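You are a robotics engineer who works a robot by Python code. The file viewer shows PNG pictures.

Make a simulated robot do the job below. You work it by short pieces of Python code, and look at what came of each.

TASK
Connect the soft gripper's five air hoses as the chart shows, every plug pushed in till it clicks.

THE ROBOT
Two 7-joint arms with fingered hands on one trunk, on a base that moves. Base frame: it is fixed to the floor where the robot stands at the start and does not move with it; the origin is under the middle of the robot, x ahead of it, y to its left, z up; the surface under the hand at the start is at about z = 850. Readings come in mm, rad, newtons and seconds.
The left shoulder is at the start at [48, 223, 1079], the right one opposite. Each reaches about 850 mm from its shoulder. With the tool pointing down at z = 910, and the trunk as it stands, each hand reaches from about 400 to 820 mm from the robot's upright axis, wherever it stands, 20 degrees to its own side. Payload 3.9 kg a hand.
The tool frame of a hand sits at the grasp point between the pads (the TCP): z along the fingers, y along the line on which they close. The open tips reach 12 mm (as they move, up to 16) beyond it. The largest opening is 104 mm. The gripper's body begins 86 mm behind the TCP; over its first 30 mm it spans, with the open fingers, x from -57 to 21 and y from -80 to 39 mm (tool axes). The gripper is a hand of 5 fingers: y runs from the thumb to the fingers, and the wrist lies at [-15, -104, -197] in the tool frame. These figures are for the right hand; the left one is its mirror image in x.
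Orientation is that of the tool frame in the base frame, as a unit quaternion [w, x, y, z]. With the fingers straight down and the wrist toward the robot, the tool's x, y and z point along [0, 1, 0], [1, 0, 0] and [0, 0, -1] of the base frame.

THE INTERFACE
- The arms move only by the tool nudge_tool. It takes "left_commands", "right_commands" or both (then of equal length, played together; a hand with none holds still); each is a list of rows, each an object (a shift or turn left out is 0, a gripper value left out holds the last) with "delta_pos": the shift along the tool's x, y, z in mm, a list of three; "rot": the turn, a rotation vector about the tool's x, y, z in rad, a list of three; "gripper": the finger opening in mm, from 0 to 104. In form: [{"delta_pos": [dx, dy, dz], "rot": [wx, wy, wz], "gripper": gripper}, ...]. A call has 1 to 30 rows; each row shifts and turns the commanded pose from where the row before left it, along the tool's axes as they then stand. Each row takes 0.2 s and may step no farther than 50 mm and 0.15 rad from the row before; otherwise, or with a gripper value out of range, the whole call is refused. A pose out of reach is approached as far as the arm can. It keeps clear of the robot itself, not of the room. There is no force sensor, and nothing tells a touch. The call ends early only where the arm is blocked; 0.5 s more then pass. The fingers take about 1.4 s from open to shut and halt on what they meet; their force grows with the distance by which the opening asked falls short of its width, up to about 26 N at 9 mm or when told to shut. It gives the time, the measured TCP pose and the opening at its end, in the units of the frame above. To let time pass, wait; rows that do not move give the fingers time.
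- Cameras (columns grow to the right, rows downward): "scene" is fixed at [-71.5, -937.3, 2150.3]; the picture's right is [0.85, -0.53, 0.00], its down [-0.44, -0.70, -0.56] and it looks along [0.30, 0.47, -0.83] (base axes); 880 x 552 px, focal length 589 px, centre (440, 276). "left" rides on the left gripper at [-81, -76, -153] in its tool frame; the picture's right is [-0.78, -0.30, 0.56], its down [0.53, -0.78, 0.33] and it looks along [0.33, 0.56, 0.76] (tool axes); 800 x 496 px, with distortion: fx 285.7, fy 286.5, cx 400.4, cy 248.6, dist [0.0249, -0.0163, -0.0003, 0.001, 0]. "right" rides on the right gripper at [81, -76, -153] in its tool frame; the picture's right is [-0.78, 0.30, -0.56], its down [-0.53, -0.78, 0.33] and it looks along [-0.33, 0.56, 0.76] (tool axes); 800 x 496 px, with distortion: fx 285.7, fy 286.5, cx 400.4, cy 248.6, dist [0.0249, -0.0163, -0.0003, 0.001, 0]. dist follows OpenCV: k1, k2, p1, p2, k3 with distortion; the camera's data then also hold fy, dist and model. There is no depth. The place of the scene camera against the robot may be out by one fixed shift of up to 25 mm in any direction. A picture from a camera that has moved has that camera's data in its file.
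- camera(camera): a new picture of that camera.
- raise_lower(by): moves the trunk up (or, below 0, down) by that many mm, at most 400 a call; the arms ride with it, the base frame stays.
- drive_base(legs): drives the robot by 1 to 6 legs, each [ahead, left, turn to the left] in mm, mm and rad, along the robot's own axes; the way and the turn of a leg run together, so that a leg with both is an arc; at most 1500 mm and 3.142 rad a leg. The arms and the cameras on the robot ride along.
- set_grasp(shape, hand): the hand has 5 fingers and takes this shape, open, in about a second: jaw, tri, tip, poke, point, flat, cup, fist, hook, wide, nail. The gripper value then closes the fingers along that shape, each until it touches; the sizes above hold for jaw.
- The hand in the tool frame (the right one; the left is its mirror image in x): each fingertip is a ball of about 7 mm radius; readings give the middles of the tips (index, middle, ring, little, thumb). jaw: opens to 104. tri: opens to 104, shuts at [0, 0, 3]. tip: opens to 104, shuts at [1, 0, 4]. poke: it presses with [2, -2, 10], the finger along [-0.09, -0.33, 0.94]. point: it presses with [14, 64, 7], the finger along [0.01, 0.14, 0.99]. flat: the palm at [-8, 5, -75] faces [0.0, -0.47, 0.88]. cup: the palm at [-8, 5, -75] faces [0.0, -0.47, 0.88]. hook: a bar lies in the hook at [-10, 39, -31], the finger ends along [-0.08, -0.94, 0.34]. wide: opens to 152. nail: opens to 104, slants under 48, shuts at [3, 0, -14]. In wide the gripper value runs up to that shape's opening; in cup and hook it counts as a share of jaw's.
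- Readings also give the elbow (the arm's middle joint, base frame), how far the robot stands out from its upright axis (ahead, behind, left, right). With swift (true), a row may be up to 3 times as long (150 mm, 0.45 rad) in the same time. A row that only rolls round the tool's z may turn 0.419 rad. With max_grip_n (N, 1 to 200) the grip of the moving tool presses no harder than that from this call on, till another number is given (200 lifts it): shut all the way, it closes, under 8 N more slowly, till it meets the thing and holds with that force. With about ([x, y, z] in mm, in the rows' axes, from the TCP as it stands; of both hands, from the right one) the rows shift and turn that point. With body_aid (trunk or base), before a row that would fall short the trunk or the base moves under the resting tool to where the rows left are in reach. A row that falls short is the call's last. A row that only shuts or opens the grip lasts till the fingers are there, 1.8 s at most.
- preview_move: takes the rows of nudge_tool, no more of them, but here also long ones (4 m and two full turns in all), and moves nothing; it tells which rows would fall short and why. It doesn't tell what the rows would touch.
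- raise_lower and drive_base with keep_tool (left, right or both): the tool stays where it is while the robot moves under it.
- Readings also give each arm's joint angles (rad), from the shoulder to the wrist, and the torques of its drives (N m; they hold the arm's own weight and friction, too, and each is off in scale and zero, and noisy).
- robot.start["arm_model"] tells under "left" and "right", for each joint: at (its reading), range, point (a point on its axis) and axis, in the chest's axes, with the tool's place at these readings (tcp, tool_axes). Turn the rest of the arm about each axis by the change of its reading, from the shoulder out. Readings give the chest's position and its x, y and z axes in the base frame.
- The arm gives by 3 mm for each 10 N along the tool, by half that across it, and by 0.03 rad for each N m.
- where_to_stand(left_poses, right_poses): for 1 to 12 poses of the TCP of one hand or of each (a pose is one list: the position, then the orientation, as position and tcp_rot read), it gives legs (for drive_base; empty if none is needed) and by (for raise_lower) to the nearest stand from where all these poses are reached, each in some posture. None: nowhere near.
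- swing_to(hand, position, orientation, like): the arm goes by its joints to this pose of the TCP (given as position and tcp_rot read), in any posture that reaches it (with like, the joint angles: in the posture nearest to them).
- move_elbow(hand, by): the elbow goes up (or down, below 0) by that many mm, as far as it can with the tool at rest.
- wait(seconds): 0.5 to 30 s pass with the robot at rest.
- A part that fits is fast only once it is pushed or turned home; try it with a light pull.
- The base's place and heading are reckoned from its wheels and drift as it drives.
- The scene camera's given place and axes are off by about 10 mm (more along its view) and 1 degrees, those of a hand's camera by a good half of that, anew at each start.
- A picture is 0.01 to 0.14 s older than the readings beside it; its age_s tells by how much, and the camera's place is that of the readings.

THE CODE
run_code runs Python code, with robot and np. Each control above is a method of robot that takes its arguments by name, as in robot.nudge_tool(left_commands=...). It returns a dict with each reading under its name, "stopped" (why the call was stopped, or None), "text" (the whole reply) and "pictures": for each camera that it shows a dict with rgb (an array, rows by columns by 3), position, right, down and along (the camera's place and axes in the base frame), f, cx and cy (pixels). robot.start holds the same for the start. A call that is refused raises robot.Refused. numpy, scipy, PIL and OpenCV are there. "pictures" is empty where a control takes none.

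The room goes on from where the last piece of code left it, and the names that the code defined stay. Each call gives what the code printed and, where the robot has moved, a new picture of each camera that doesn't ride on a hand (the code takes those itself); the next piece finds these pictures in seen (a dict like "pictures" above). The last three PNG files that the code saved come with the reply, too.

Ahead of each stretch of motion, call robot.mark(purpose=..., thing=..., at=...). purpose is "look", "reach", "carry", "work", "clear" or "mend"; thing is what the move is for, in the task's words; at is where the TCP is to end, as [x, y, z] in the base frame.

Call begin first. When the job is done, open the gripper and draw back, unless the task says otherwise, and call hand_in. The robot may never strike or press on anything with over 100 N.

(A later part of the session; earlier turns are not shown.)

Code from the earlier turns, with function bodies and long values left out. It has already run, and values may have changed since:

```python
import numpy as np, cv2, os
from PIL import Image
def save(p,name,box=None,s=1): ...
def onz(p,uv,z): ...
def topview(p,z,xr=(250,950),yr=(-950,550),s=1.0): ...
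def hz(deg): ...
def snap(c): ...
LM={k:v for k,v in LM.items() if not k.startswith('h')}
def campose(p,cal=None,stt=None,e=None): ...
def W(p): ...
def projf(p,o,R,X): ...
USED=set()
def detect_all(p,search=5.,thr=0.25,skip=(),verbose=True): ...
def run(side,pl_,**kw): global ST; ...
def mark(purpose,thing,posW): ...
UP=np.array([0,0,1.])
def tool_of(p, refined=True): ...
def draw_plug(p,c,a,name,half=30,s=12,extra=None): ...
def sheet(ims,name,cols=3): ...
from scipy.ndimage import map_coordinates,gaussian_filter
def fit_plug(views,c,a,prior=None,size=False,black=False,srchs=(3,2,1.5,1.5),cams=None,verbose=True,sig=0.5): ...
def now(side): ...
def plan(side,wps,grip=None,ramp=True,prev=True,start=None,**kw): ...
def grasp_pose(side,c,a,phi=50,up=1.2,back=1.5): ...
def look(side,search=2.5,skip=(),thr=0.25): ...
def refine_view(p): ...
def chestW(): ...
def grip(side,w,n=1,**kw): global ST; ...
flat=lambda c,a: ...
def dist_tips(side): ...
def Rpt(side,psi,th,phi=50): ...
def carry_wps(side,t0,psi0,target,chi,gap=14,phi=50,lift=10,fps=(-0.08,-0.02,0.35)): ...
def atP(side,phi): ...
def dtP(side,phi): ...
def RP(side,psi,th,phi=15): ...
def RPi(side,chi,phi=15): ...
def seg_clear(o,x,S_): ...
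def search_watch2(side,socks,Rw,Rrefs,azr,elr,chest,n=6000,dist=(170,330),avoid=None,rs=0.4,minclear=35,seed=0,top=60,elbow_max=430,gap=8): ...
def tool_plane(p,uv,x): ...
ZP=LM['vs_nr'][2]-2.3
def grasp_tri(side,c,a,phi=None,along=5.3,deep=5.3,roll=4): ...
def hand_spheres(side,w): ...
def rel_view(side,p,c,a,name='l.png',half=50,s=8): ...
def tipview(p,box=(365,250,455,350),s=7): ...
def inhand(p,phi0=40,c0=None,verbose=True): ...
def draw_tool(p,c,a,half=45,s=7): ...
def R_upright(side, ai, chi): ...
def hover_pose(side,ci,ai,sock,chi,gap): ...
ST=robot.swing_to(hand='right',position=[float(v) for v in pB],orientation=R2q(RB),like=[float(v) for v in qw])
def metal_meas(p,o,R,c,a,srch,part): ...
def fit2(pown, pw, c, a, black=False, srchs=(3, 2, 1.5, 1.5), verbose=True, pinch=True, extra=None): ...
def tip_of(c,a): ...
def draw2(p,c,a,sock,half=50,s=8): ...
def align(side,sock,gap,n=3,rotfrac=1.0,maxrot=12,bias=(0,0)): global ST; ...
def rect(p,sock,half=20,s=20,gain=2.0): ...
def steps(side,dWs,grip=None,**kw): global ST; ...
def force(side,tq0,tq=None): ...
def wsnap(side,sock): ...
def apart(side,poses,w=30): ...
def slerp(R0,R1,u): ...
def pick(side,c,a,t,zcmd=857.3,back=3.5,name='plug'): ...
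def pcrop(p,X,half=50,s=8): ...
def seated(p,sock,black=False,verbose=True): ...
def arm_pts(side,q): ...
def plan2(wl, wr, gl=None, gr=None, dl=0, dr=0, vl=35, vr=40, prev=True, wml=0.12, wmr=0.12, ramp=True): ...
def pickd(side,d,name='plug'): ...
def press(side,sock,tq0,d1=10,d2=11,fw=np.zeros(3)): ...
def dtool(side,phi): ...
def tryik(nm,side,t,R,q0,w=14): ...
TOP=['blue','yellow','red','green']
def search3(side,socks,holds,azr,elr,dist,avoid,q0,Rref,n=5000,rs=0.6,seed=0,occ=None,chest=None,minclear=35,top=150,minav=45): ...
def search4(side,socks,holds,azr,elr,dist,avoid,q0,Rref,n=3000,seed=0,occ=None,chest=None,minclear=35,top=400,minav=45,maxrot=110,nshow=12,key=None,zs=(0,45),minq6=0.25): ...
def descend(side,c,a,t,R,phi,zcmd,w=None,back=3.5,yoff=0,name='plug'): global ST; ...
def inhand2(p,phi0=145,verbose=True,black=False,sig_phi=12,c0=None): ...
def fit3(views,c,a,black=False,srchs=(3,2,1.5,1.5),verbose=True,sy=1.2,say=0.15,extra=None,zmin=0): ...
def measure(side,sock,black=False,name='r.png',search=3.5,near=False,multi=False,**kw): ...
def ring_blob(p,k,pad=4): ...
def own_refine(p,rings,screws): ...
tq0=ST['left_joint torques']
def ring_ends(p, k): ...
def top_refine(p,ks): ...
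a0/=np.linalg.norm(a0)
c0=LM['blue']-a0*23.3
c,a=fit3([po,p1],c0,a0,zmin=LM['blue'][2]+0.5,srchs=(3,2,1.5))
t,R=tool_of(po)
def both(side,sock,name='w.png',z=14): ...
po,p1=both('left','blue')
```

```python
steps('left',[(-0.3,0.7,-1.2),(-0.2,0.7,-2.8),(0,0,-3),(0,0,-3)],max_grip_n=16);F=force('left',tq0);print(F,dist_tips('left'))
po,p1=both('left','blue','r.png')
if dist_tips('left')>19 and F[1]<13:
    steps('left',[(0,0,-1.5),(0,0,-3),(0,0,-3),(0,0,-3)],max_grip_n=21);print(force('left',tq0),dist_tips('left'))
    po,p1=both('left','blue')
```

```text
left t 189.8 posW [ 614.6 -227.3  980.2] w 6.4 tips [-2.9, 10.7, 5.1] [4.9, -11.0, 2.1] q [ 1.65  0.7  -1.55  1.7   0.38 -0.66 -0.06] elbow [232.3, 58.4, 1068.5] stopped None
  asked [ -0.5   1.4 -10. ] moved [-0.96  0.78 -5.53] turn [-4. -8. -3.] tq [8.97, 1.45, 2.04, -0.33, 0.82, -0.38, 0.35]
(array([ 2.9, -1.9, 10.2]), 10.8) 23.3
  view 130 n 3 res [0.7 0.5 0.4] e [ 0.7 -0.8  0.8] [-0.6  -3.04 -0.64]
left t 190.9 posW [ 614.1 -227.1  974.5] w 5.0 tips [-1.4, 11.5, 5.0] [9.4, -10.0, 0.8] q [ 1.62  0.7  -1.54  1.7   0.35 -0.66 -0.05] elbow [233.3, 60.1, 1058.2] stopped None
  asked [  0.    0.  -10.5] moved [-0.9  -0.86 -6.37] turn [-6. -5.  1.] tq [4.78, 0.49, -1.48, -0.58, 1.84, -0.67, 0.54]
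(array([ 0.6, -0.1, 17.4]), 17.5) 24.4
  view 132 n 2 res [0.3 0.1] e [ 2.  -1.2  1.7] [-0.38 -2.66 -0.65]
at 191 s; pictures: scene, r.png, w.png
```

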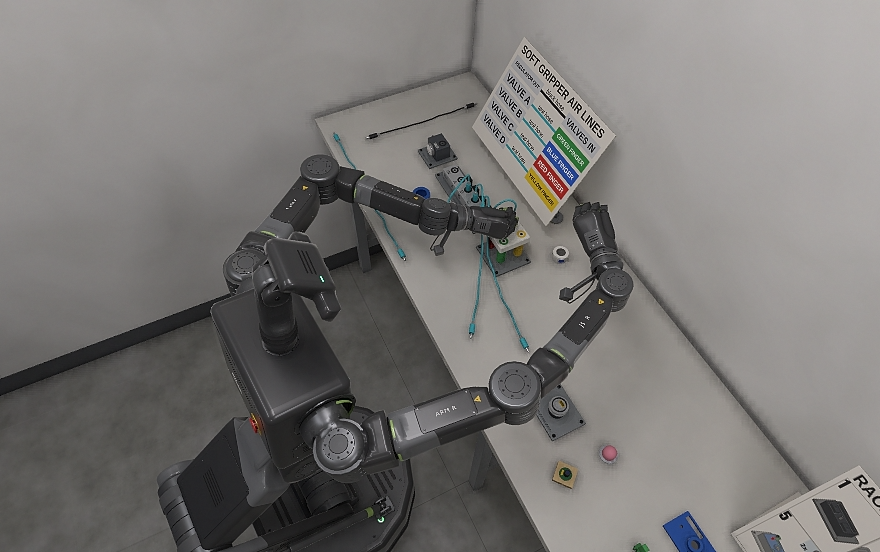

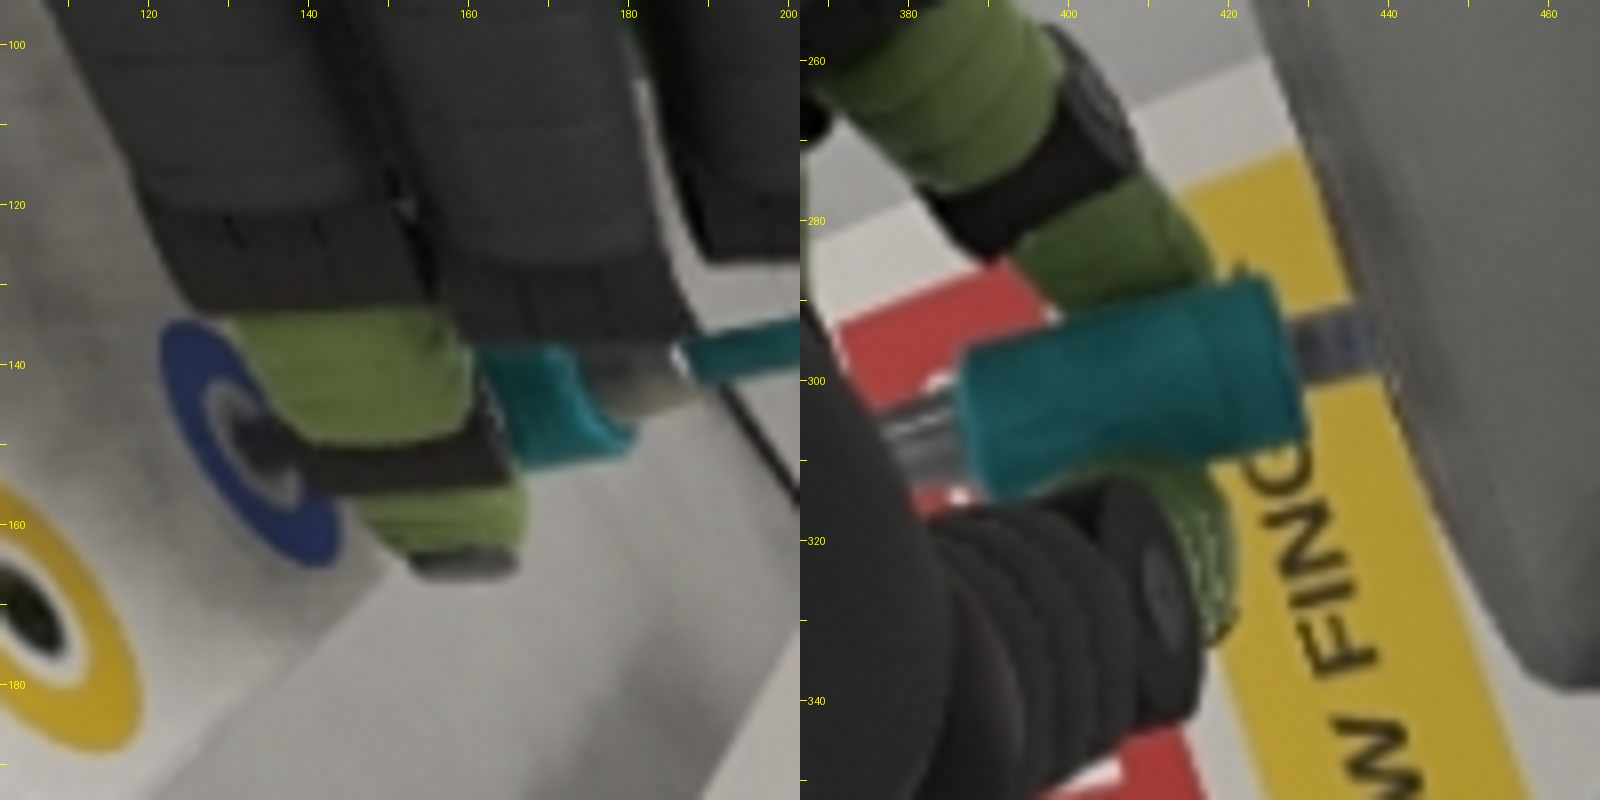

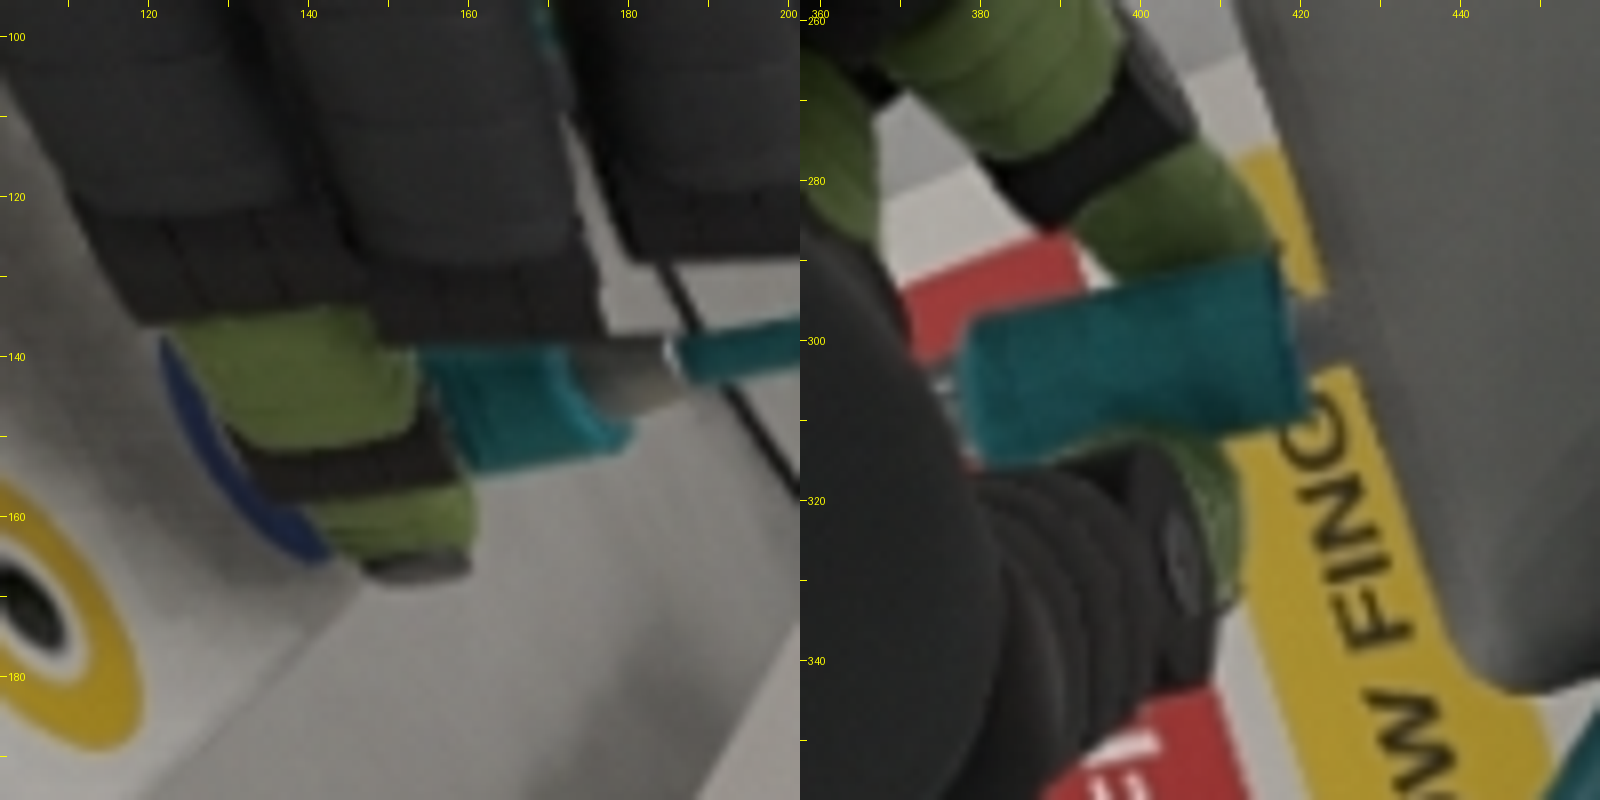

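```python
mark('mend','B hose plug in the blue port',LM['blue']+UP*39)
steps('left',[(0,0,5),(0,0,5),(0,0,4),(0,0,0),(0,0,0)],grip=[0,0,0,22,22],max_grip_n=8);print(force('left',tq0),dist_tips('left'))
steps('left',[(0,0,8),(0,0,9),(0,0,5)])
p1=wsnap('right','blue');po=snap('left');top_refine(po,['red','green','yellow'])
a0=np.array([-0.03,0.1,-1.]);a0/=np.linalg.norm(a0);c0=LM['blue']-a0*19.3
c,a=fit3([po,p1],c0,a0,sy=50,say=5,zmin=LM['blue'][2]+0.5,srchs=(4,3,2,1.5))
print(c,(tip_of(c,a)-LM['blue']).round(2));t,R=tool_of(po);print(t)
sheet([draw2(p1,c,a,c+UP*5),draw2(po,c,a,c+UP*5)],'r.png')
```

```text
left t 192.7 posW [ 613.5 -225.5  976.1] w 24.1 tips [0.0, 18.9, 4.3] [0.4, -19.6, 3.3] q [ 1.65  0.7  -1.55  1.71  0.4  -0.67 -0.07] elbow [229.6, 59.0, 1066.8] stopped None
  asked [ 0  0 14] moved [-0.06  2.24  1.81] turn [ 5. 19.  0.] tq [16.44, -0.03, 7.15, -0.42, -0.66, 0.6, 0.04]
(array([-1.6,  0.8, -0.1]), -0.4) 38.5
left t 193.8 posW [ 613.2 -225.6  998.4] w 23.8 tips [0.0, 18.9, 4.3] [0.4, -19.6, 3.3] q [ 1.72  0.7  -1.58  1.72  0.47 -0.67 -0.09] elbow [232.7, 63.3, 1084.2] stopped None
  asked [ 0  0 22] moved [-0.59  0.44 21.41] turn [-0. -0.  1.] tq [16.69, 0.15, 7.29, -0.34, -0.65, 0.57, 0.04]
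  view 134 n 5 res [0.9 0.  0.9 1.1 0.6] e [-0.7  0.   0.8] [-0.41 -1.32 -1.49]
  view 135 n 3 res [0.2 0.5 1. ] e [-0.8  1.7  0.4] [-0.3   1.39  0.96]
fit n [16, 6, 22, 3, 0] rms 1.4 axis [ 0.061  0.056 -0.997] in tool [-16.4  -0.2   8.2] phi 153.3 ay -0.082 along 16.8 out -3.5
[ 615.298 -227.545  979.472] [ 0.73  0.18 -5.07]
[ 613.799 -227.352  997.805]
at 194 s; pictures: scene, r.png
```

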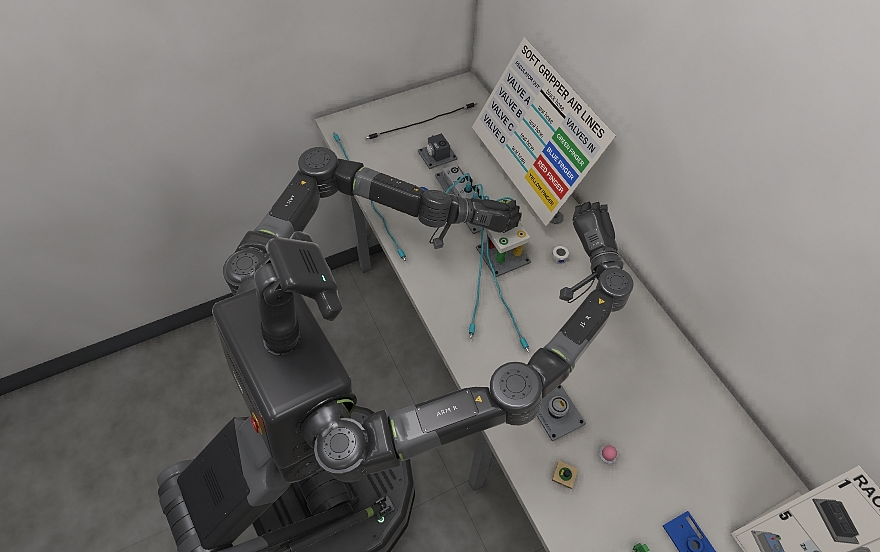

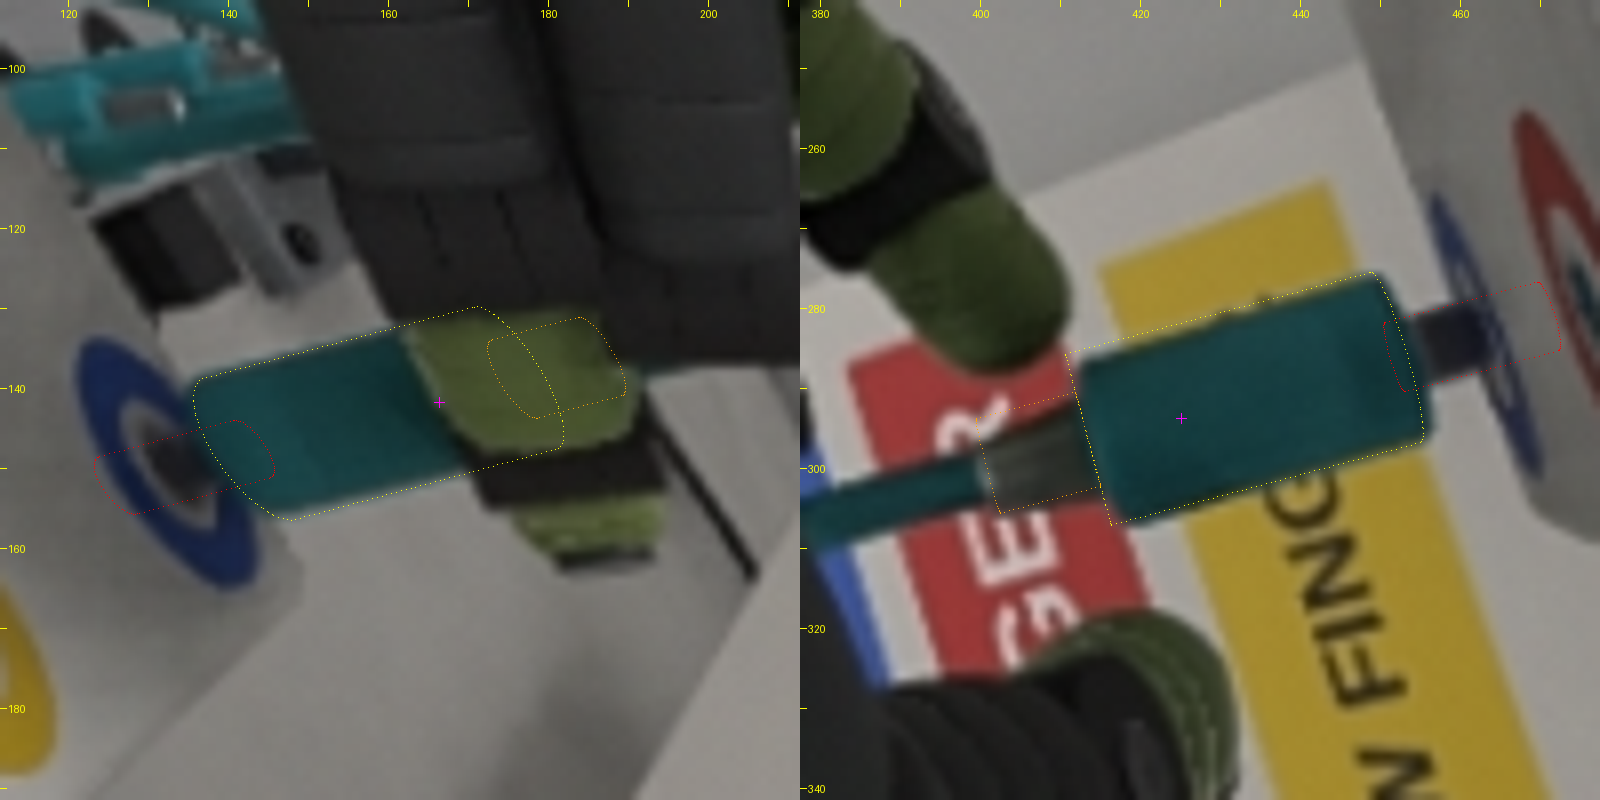

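```python
steps('left',[(-0.4,0,3.2)])
grip('left',0,n=6,max_grip_n=7);print(dist_tips('left'));tq0=ST['left_joint torques']
po,p1=both('left','blue',z=22)
```

```text
left t 194.3 posW [ 613.  -225.9 1001. ] w 23.8 tips [0.0, 18.9, 4.3] [0.4, -19.6, 3.3] q [ 1.72  0.7  -1.58  1.72  0.48 -0.68 -0.09] elbow [234.1, 63.1, 1085.8] stopped None
  asked [-0.4  0.   3.2] moved [0.07 0.59 3.3 ] turn [ 1. -1. -1.] tq [16.56, 0.16, 7.19, -0.51, -0.59, 0.53, 0.02]
left t 197.1 posW [ 613.  -226.1 1001.1] w 0.7 tips [-1.7, 8.1, 5.5] [0.4, -9.3, 3.3] q [ 1.72  0.7  -1.58  1.72  0.48 -0.68 -0.09] elbow [234.1, 63.1, 1085.8] stopped None
17.7
  view 136 n 5 res [0.6 0.1 0.7 0.8 0.3] e [-0.8  0.2  0.5] [-0.32 -1.34 -1.48]
at 197 s; pictures: scene, w.png
```

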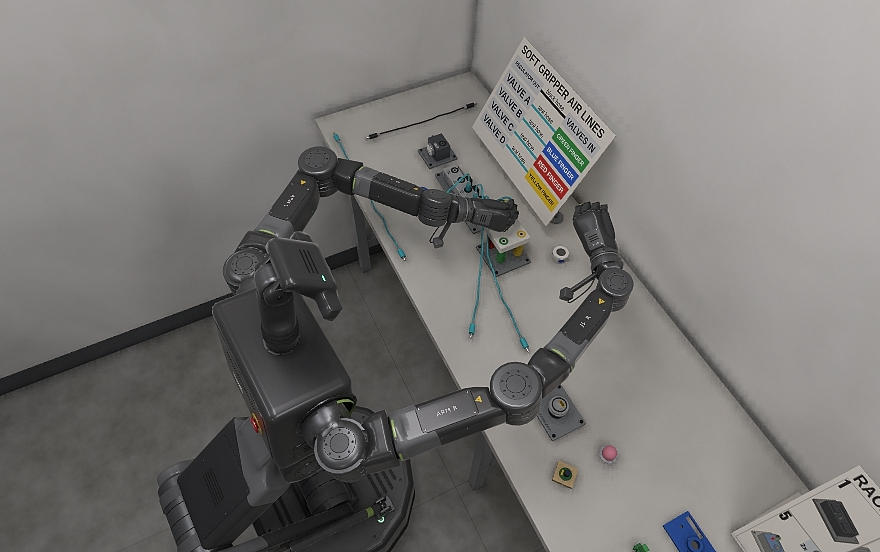

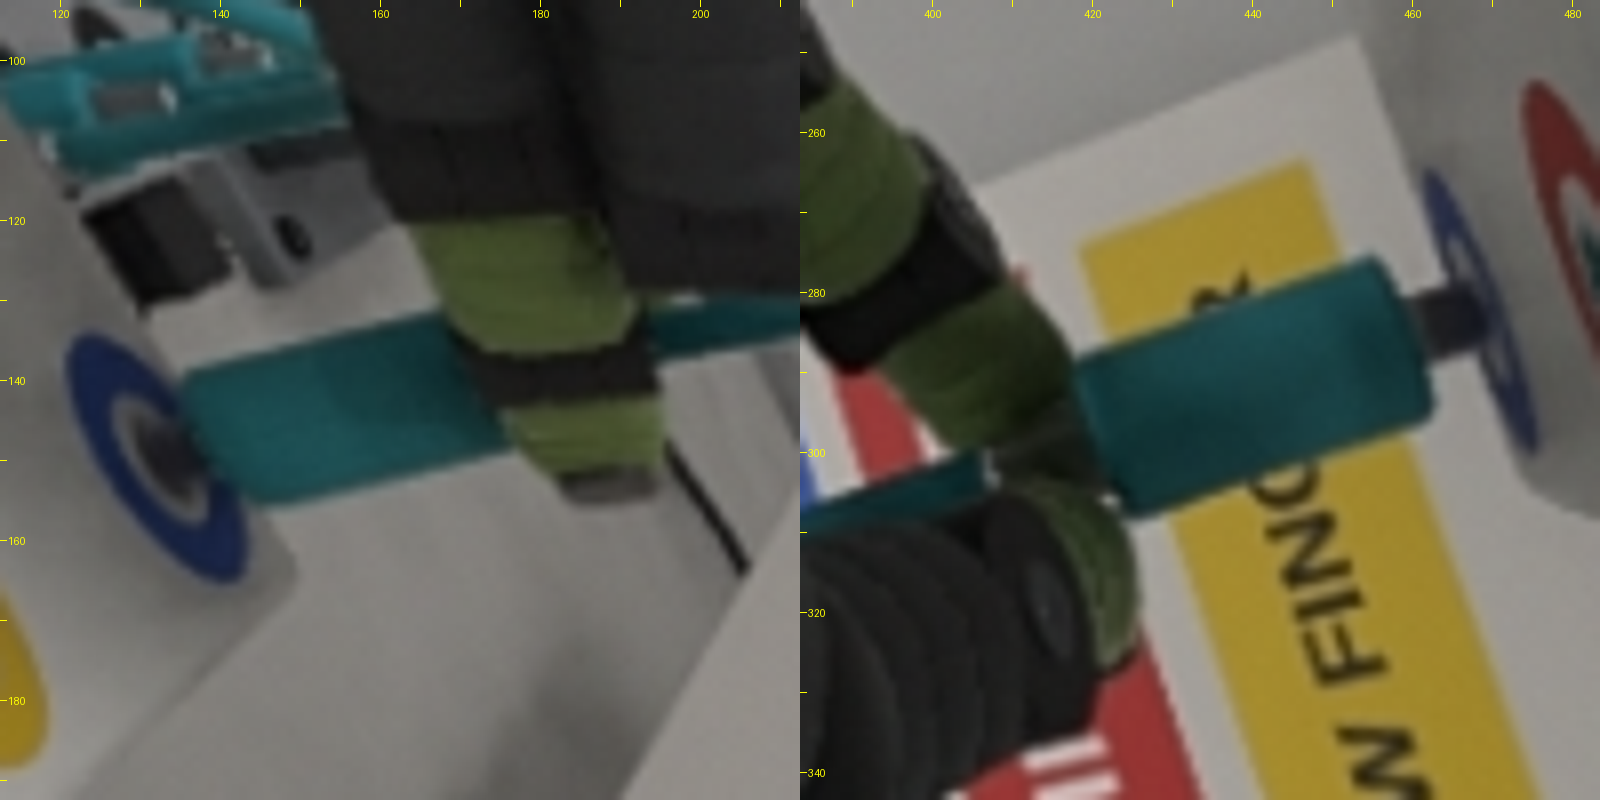

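```python
mark('work','B hose plug into the blue port',LM['blue']+UP*33)
steps('left',[(0,0,-2),(0,0,-3),(0,0,-3),(0,0,-3)],max_grip_n=11);F=force('left',tq0);print(F,dist_tips('left'))
po,p1=both('left','blue',z=20)
```

```text
left t 198.4 posW [ 614.  -226.6  996.6] w 0.0 tips [-0.8, 8.4, 5.5] [2.0, -8.7, 3.5] q [ 1.7   0.7  -1.57  1.71  0.44 -0.67 -0.08] elbow [232.1, 63.0, 1079.1] stopped None
  asked [  0   0 -11] moved [ 0.9  -0.96 -3.26] turn [-1. -7. -2.] tq [10.15, 0.47, 2.78, -0.57, 0.57, -0.24, 0.31]
(array([ 1.5, -1. ,  7.9]), 8.1) 17.4
  view 138 n 6 res [0.5 0.1 0.4 0.3 0.4 0.2] e [ 1.6 -1.9  0.6] [-0.32 -0.34 -0.79]
at 198 s; pictures: scene, w.png
```

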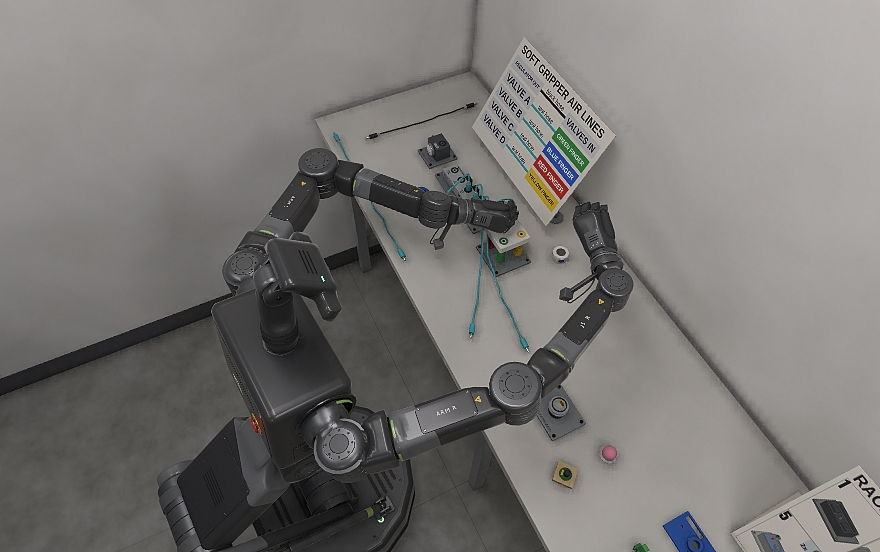

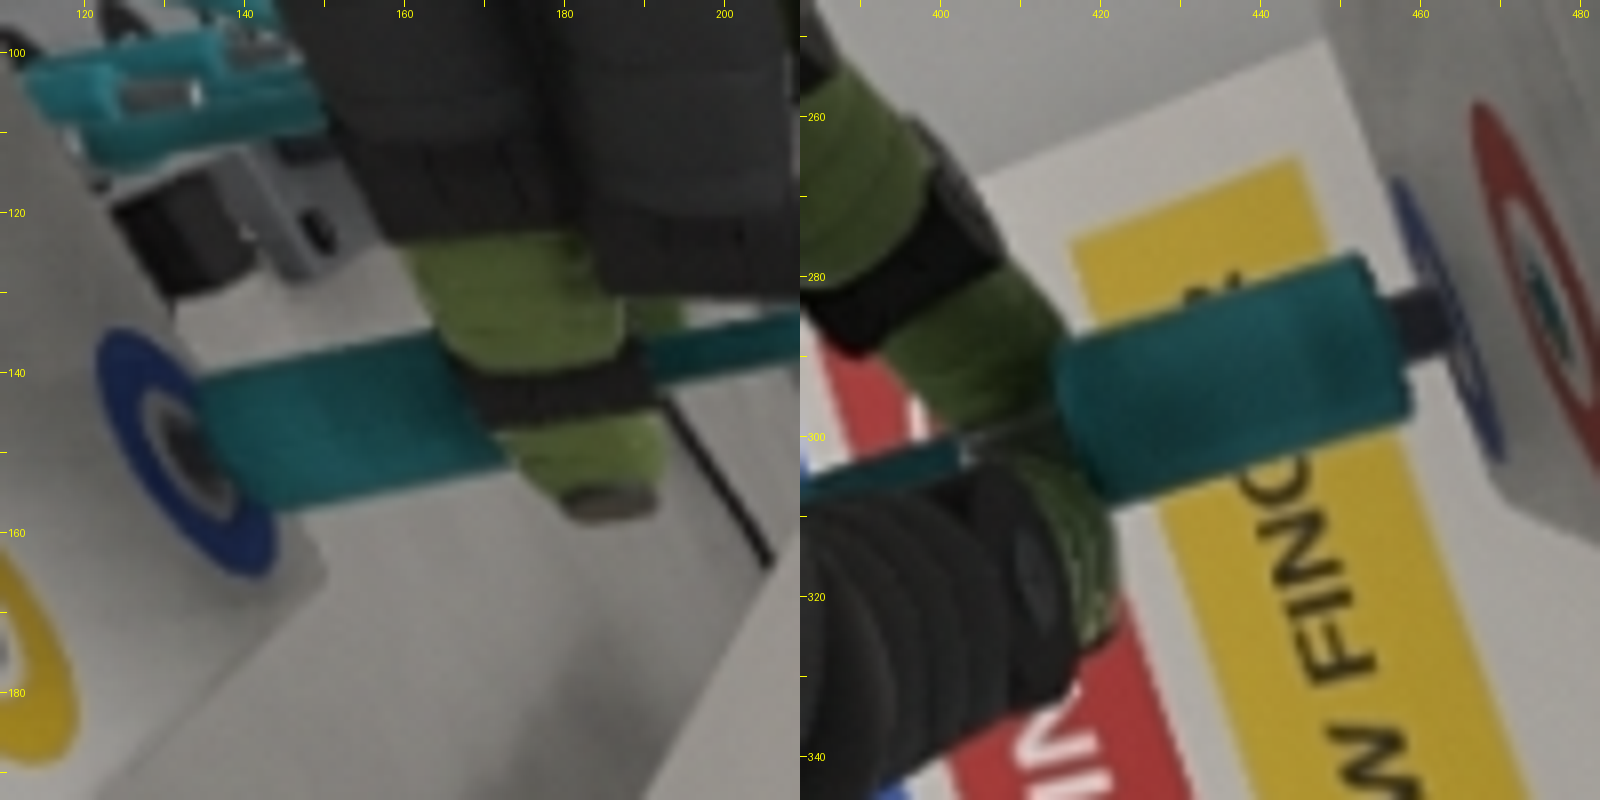

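```python
steps('left',[(-0.8,0.7,-1.5),(-0.7,0.7,-3),(0,0,-3),(0,0,-3)],max_grip_n=13);F=force('left',tq0);print(F,dist_tips('left'))
po,p1=both('left','blue',z=18)
```

```text
left t 199.6 posW [ 612.7 -226.7  991.2] w 0.0 tips [-0.8, 8.4, 5.5] [3.0, -7.0, 3.0] q [ 1.68  0.71 -1.56  1.72  0.4  -0.67 -0.06] elbow [231.4, 62.1, 1073.0] stopped None
  asked [ -1.5   1.4 -10.5] moved [-0.83  0.44 -6.39] turn [ -1. -11.   1.] tq [5.33, 0.6, -0.79, 0.13, 1.79, -0.6, 0.55]
(array([ 5.2, -1.6, 14.7]), 15.5) 16.1
  view 140 n 5 res [0.5 0.1 0.2 0.3 0.3] e [ 1.3 -1.1  0.5] [-0.5  -0.49 -1.02]
at 200 s; pictures: scene, w.png
```

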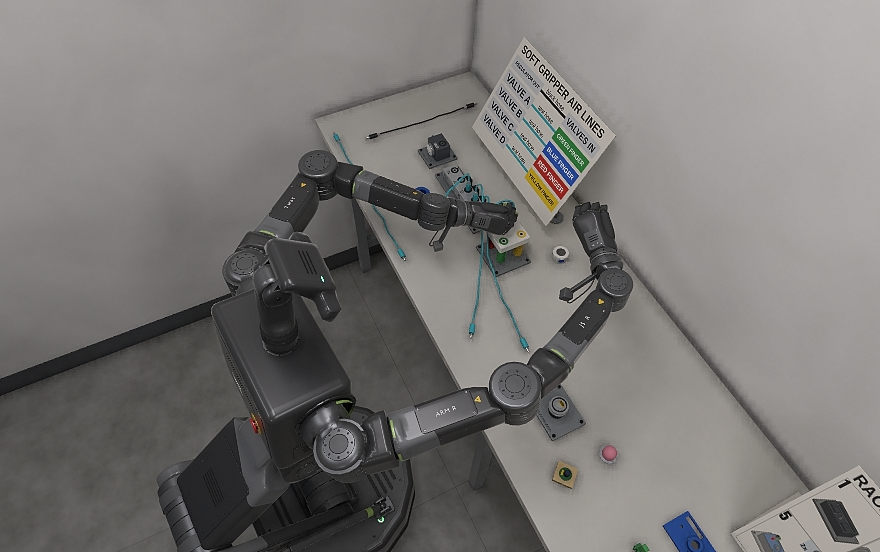

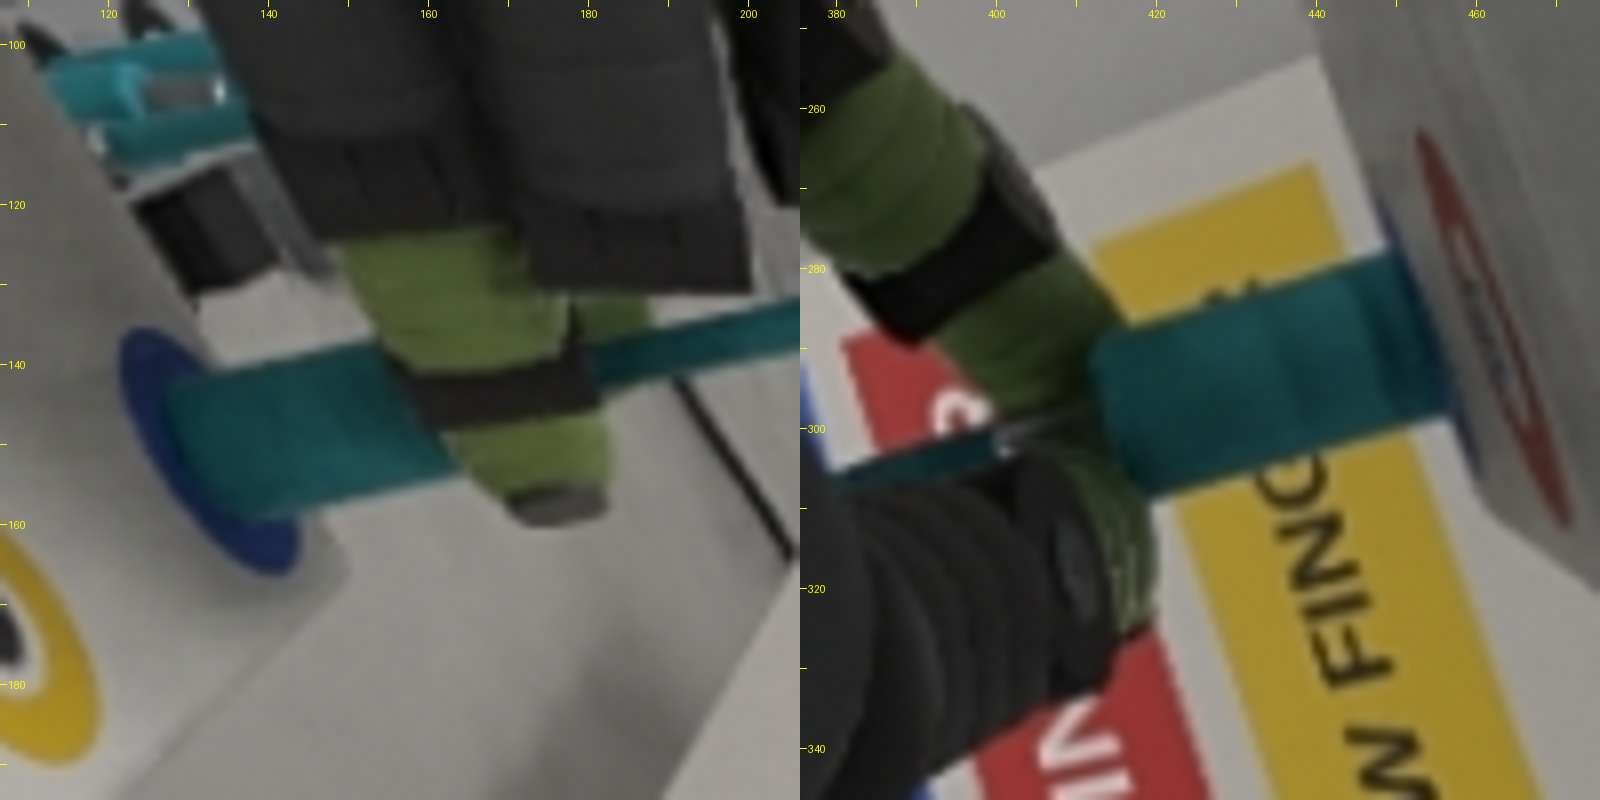

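```python
steps('left',[(0.4,0,4),(0.4,0,5),(0,0,5),(0,0,4)]);F=force('left',tq0);print(F,dist_tips('left'))
po,p1=both('left','blue',z=18)
```

```text
left t 200.8 posW [ 613.8 -225.5  996.4] w 0.0 tips [-0.8, 8.4, 5.5] [1.7, -7.0, 3.5] q [ 1.71  0.71 -1.57  1.72  0.47 -0.68 -0.09] elbow [228.5, 63.7, 1083.2] stopped None
  asked [ 0.8  0.  18. ] moved [1.25 0.99 3.92] turn [ 2. 22.  2.] tq [21.33, 0.01, 10.94, -1.13, -1.65, 1.01, -0.28]
(array([-1.6,  0.1, -8.8]), -9.0) 15.7
  view 142 n 3 res [0.6 0.7 1.2] e [-0.2 -0.9 -0.1] [ 1.11 -1.38 -1.  ]
at 201 s; pictures: scene, w.png
```

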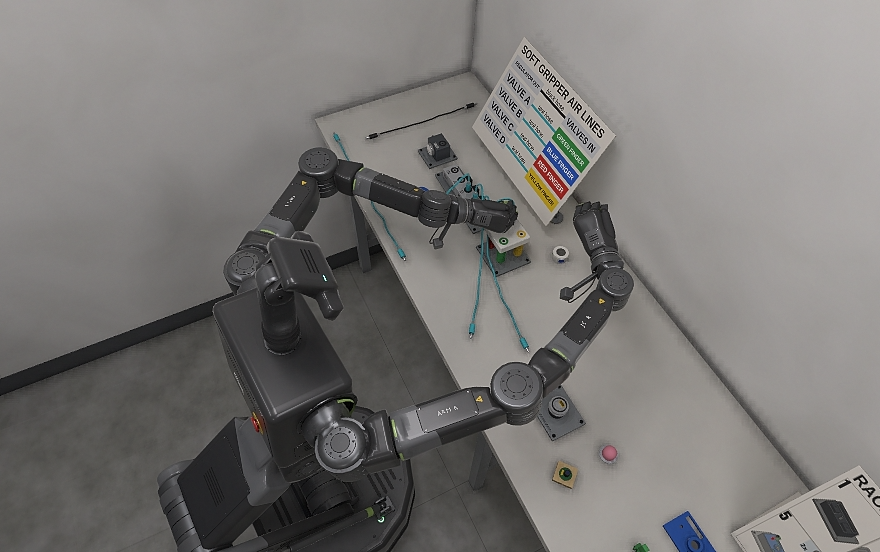

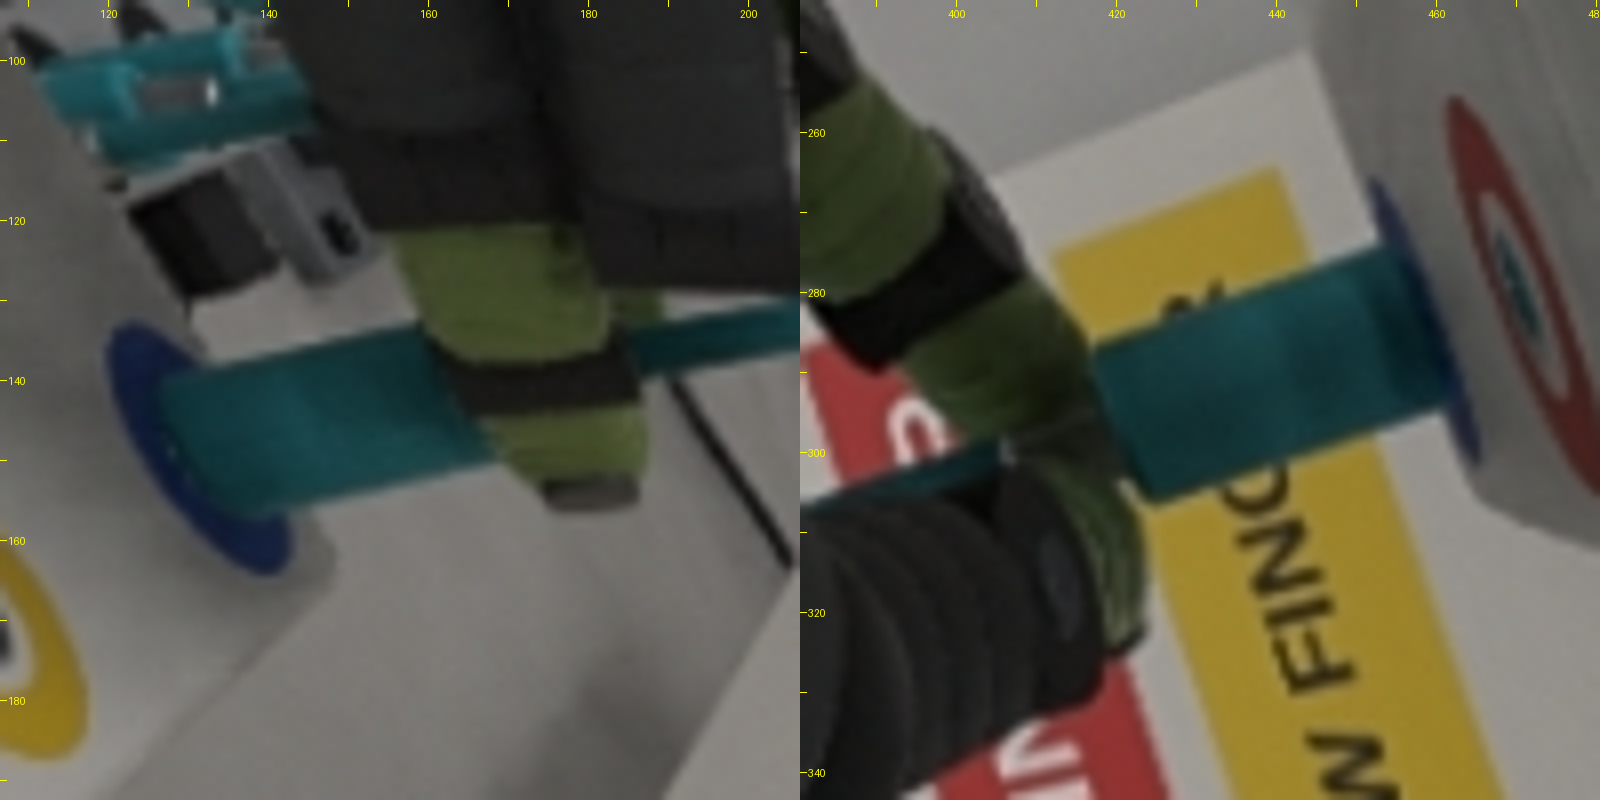

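```python
USED.add('blue')
ps=snap('scene');detect_all(ps,4,verbose=False);refine_view(ps)
Image.fromarray(topview(W(ps),ZP,xr=(300,650),yr=(-560,-50),s=3)).save('w.png')
g=onz(W(ps),(472,328),ZP);print(g)
cP2,aP2=fit_plug([ps],g,hz(-128),prior=flat,srchs=(2.5,2,1.5))
```

```text
view 144 n 12 res [0.2 0.1 0.3 0.2 0.7 0.1 0.5 0.2 0.5 1.4 0.2 0.3] e [-0.2  0.2  0.1] [-0.02 -0.04  0.12]
[ 388.337 -396.43   856.146]
plug [ 388.58 -394.8   856.15] [-0.654 -0.757  0.   ] az -130.8 n [36] rms 0.35 sd [0.55 0.63 0.15 0.7  0.22]
at 201 s; pictures: w.png
```

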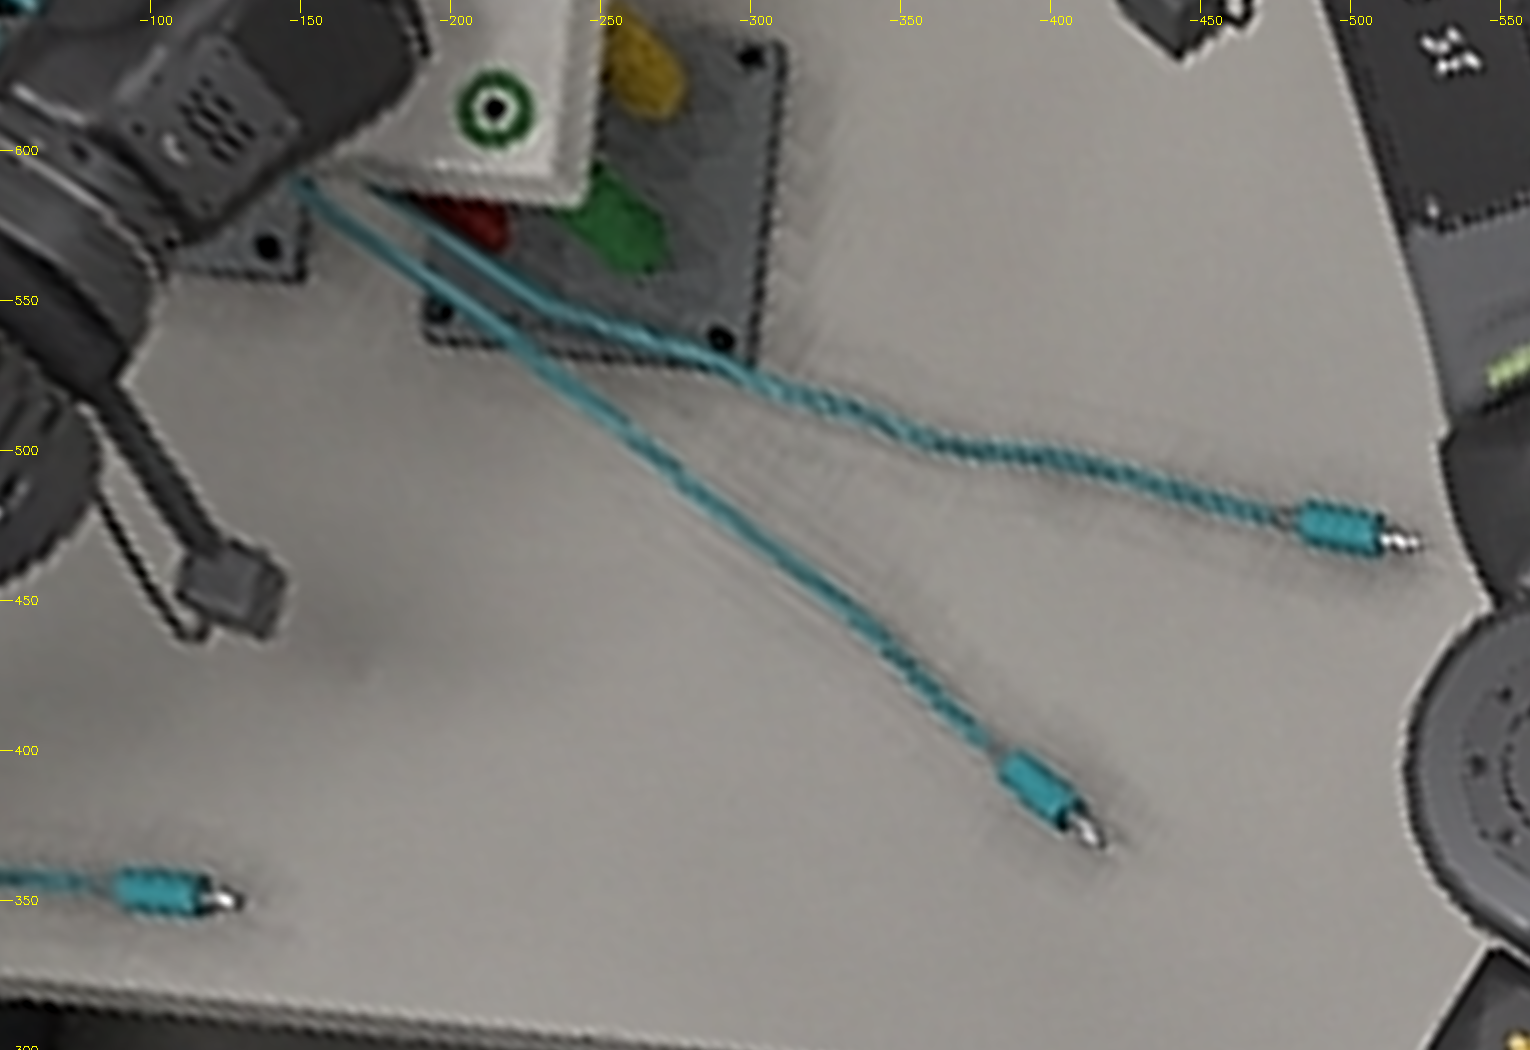

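```python
t,R=now('left');hb=-hz(18)
mark('clear','B hose plug in the blue port',t+hb*25+UP*3)
steps('left',[(0,0,-5),(0,0,0)],grip=24)
t,R=now('left')
pg,Rg=grasp_pose('left',cP2,aP2,phi=145,up=0,back=3.5)
wl=[(t+hb*28+UP*4,R),(np.array([520,-275,1005]),slerp(R,Rg,0.15)),(np.array([440,-345,965]),slerp(R,Rg,0.65)),(pg+np.array([3,3,58]),Rg),(pg+UP*22,Rg)]
pl=plan('left',wl,grip=26,ramp=False);print(apart('left',pl[1],24))
mark('reach','free plug of the C hose',pg+UP*22)
run('left',pl)
p=look('left',search=4);refine_view(p);save(p,'o.png',s=2)
cP2,aP2=fit_plug([p],cP2,aP2,prior=flat,srchs=(4,3,2,1.5));draw_plug(p,cP2,aP2,'l.png',half=40,s=10)
t,R=tool_of(p);print(t,(cP2-t)@R,aP2@R)
pw=look('right',search=4);refine_view(pw);save(pw,'w.png',s=2)
```

```text
left t 201.7 posW [ 613.6 -224.4  992.9] w 24.9 tips [-0.5, 19.3, 3.6] [0.1, -19.8, 2.6] q [ 1.7   0.71 -1.56  1.72  0.45 -0.67 -0.09] elbow [234.1, 61.3, 1080.6] stopped None
  asked [ 0  0 -5] moved [-0.8  -0.28 -2.57] turn [ 1. -5.  0.] tq [15.88, -0.72, 7.27, -0.77, -0.72, 0.61, 0.08]
left 19 rows; clearance {'table': (21.5, 18, 1), 'stand': (24.9, 0, 1)}
every row is in reach
144
left t 206.2 posW [ 391.5 -389.1  880.9] w 26.3 tips [-0.1, 20.1, 4.3] [-0.5, -20.6, 2.9] q [ 1.4   0.58 -1.3   1.74  1.59 -0.88  0.52] elbow [244.2, 29.3, 997.9] stopped None
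  err [-1.2  1.8 -0.4] [-1. -3. -4.]
145 left ts_fl:0.28(-0.6,3.9) ts_nr:0.26(0.8,4.2)
  view 145 n 2 res [0.7 0.6] e [1.9 1.5 0.6] [ 0.5  -0.61 -0.58]
plug [ 389.23 -396.12  856.14] [-0.642 -0.767 -0.001] az -129.9 n [24] rms 0.53 sd [0.25 0.3  0.15 0.28 0.21] 
[ 393.002 -391.924  879.541] [ 8.812 -0.139 22.403] [-0.818  0.022  0.574]
146 right red:0.07(2.5,0.2) yellow:0.02(2.6,0.3) green:0.04(2.6,0.1) vs_nl:0.28(2.3,-2.1) rs_nr:0.33(2.3,-1.5) rs_fr:0.29(1.8,-1.9)
  view 146 n 6 res [0.6 0.1 0.6 0.6 0.1 0.7] e [-0.4  0.9  1.2] [-0.41 -1.58 -2.04]
at 206 s; pictures: scene, o.png, l.png, w.png
```

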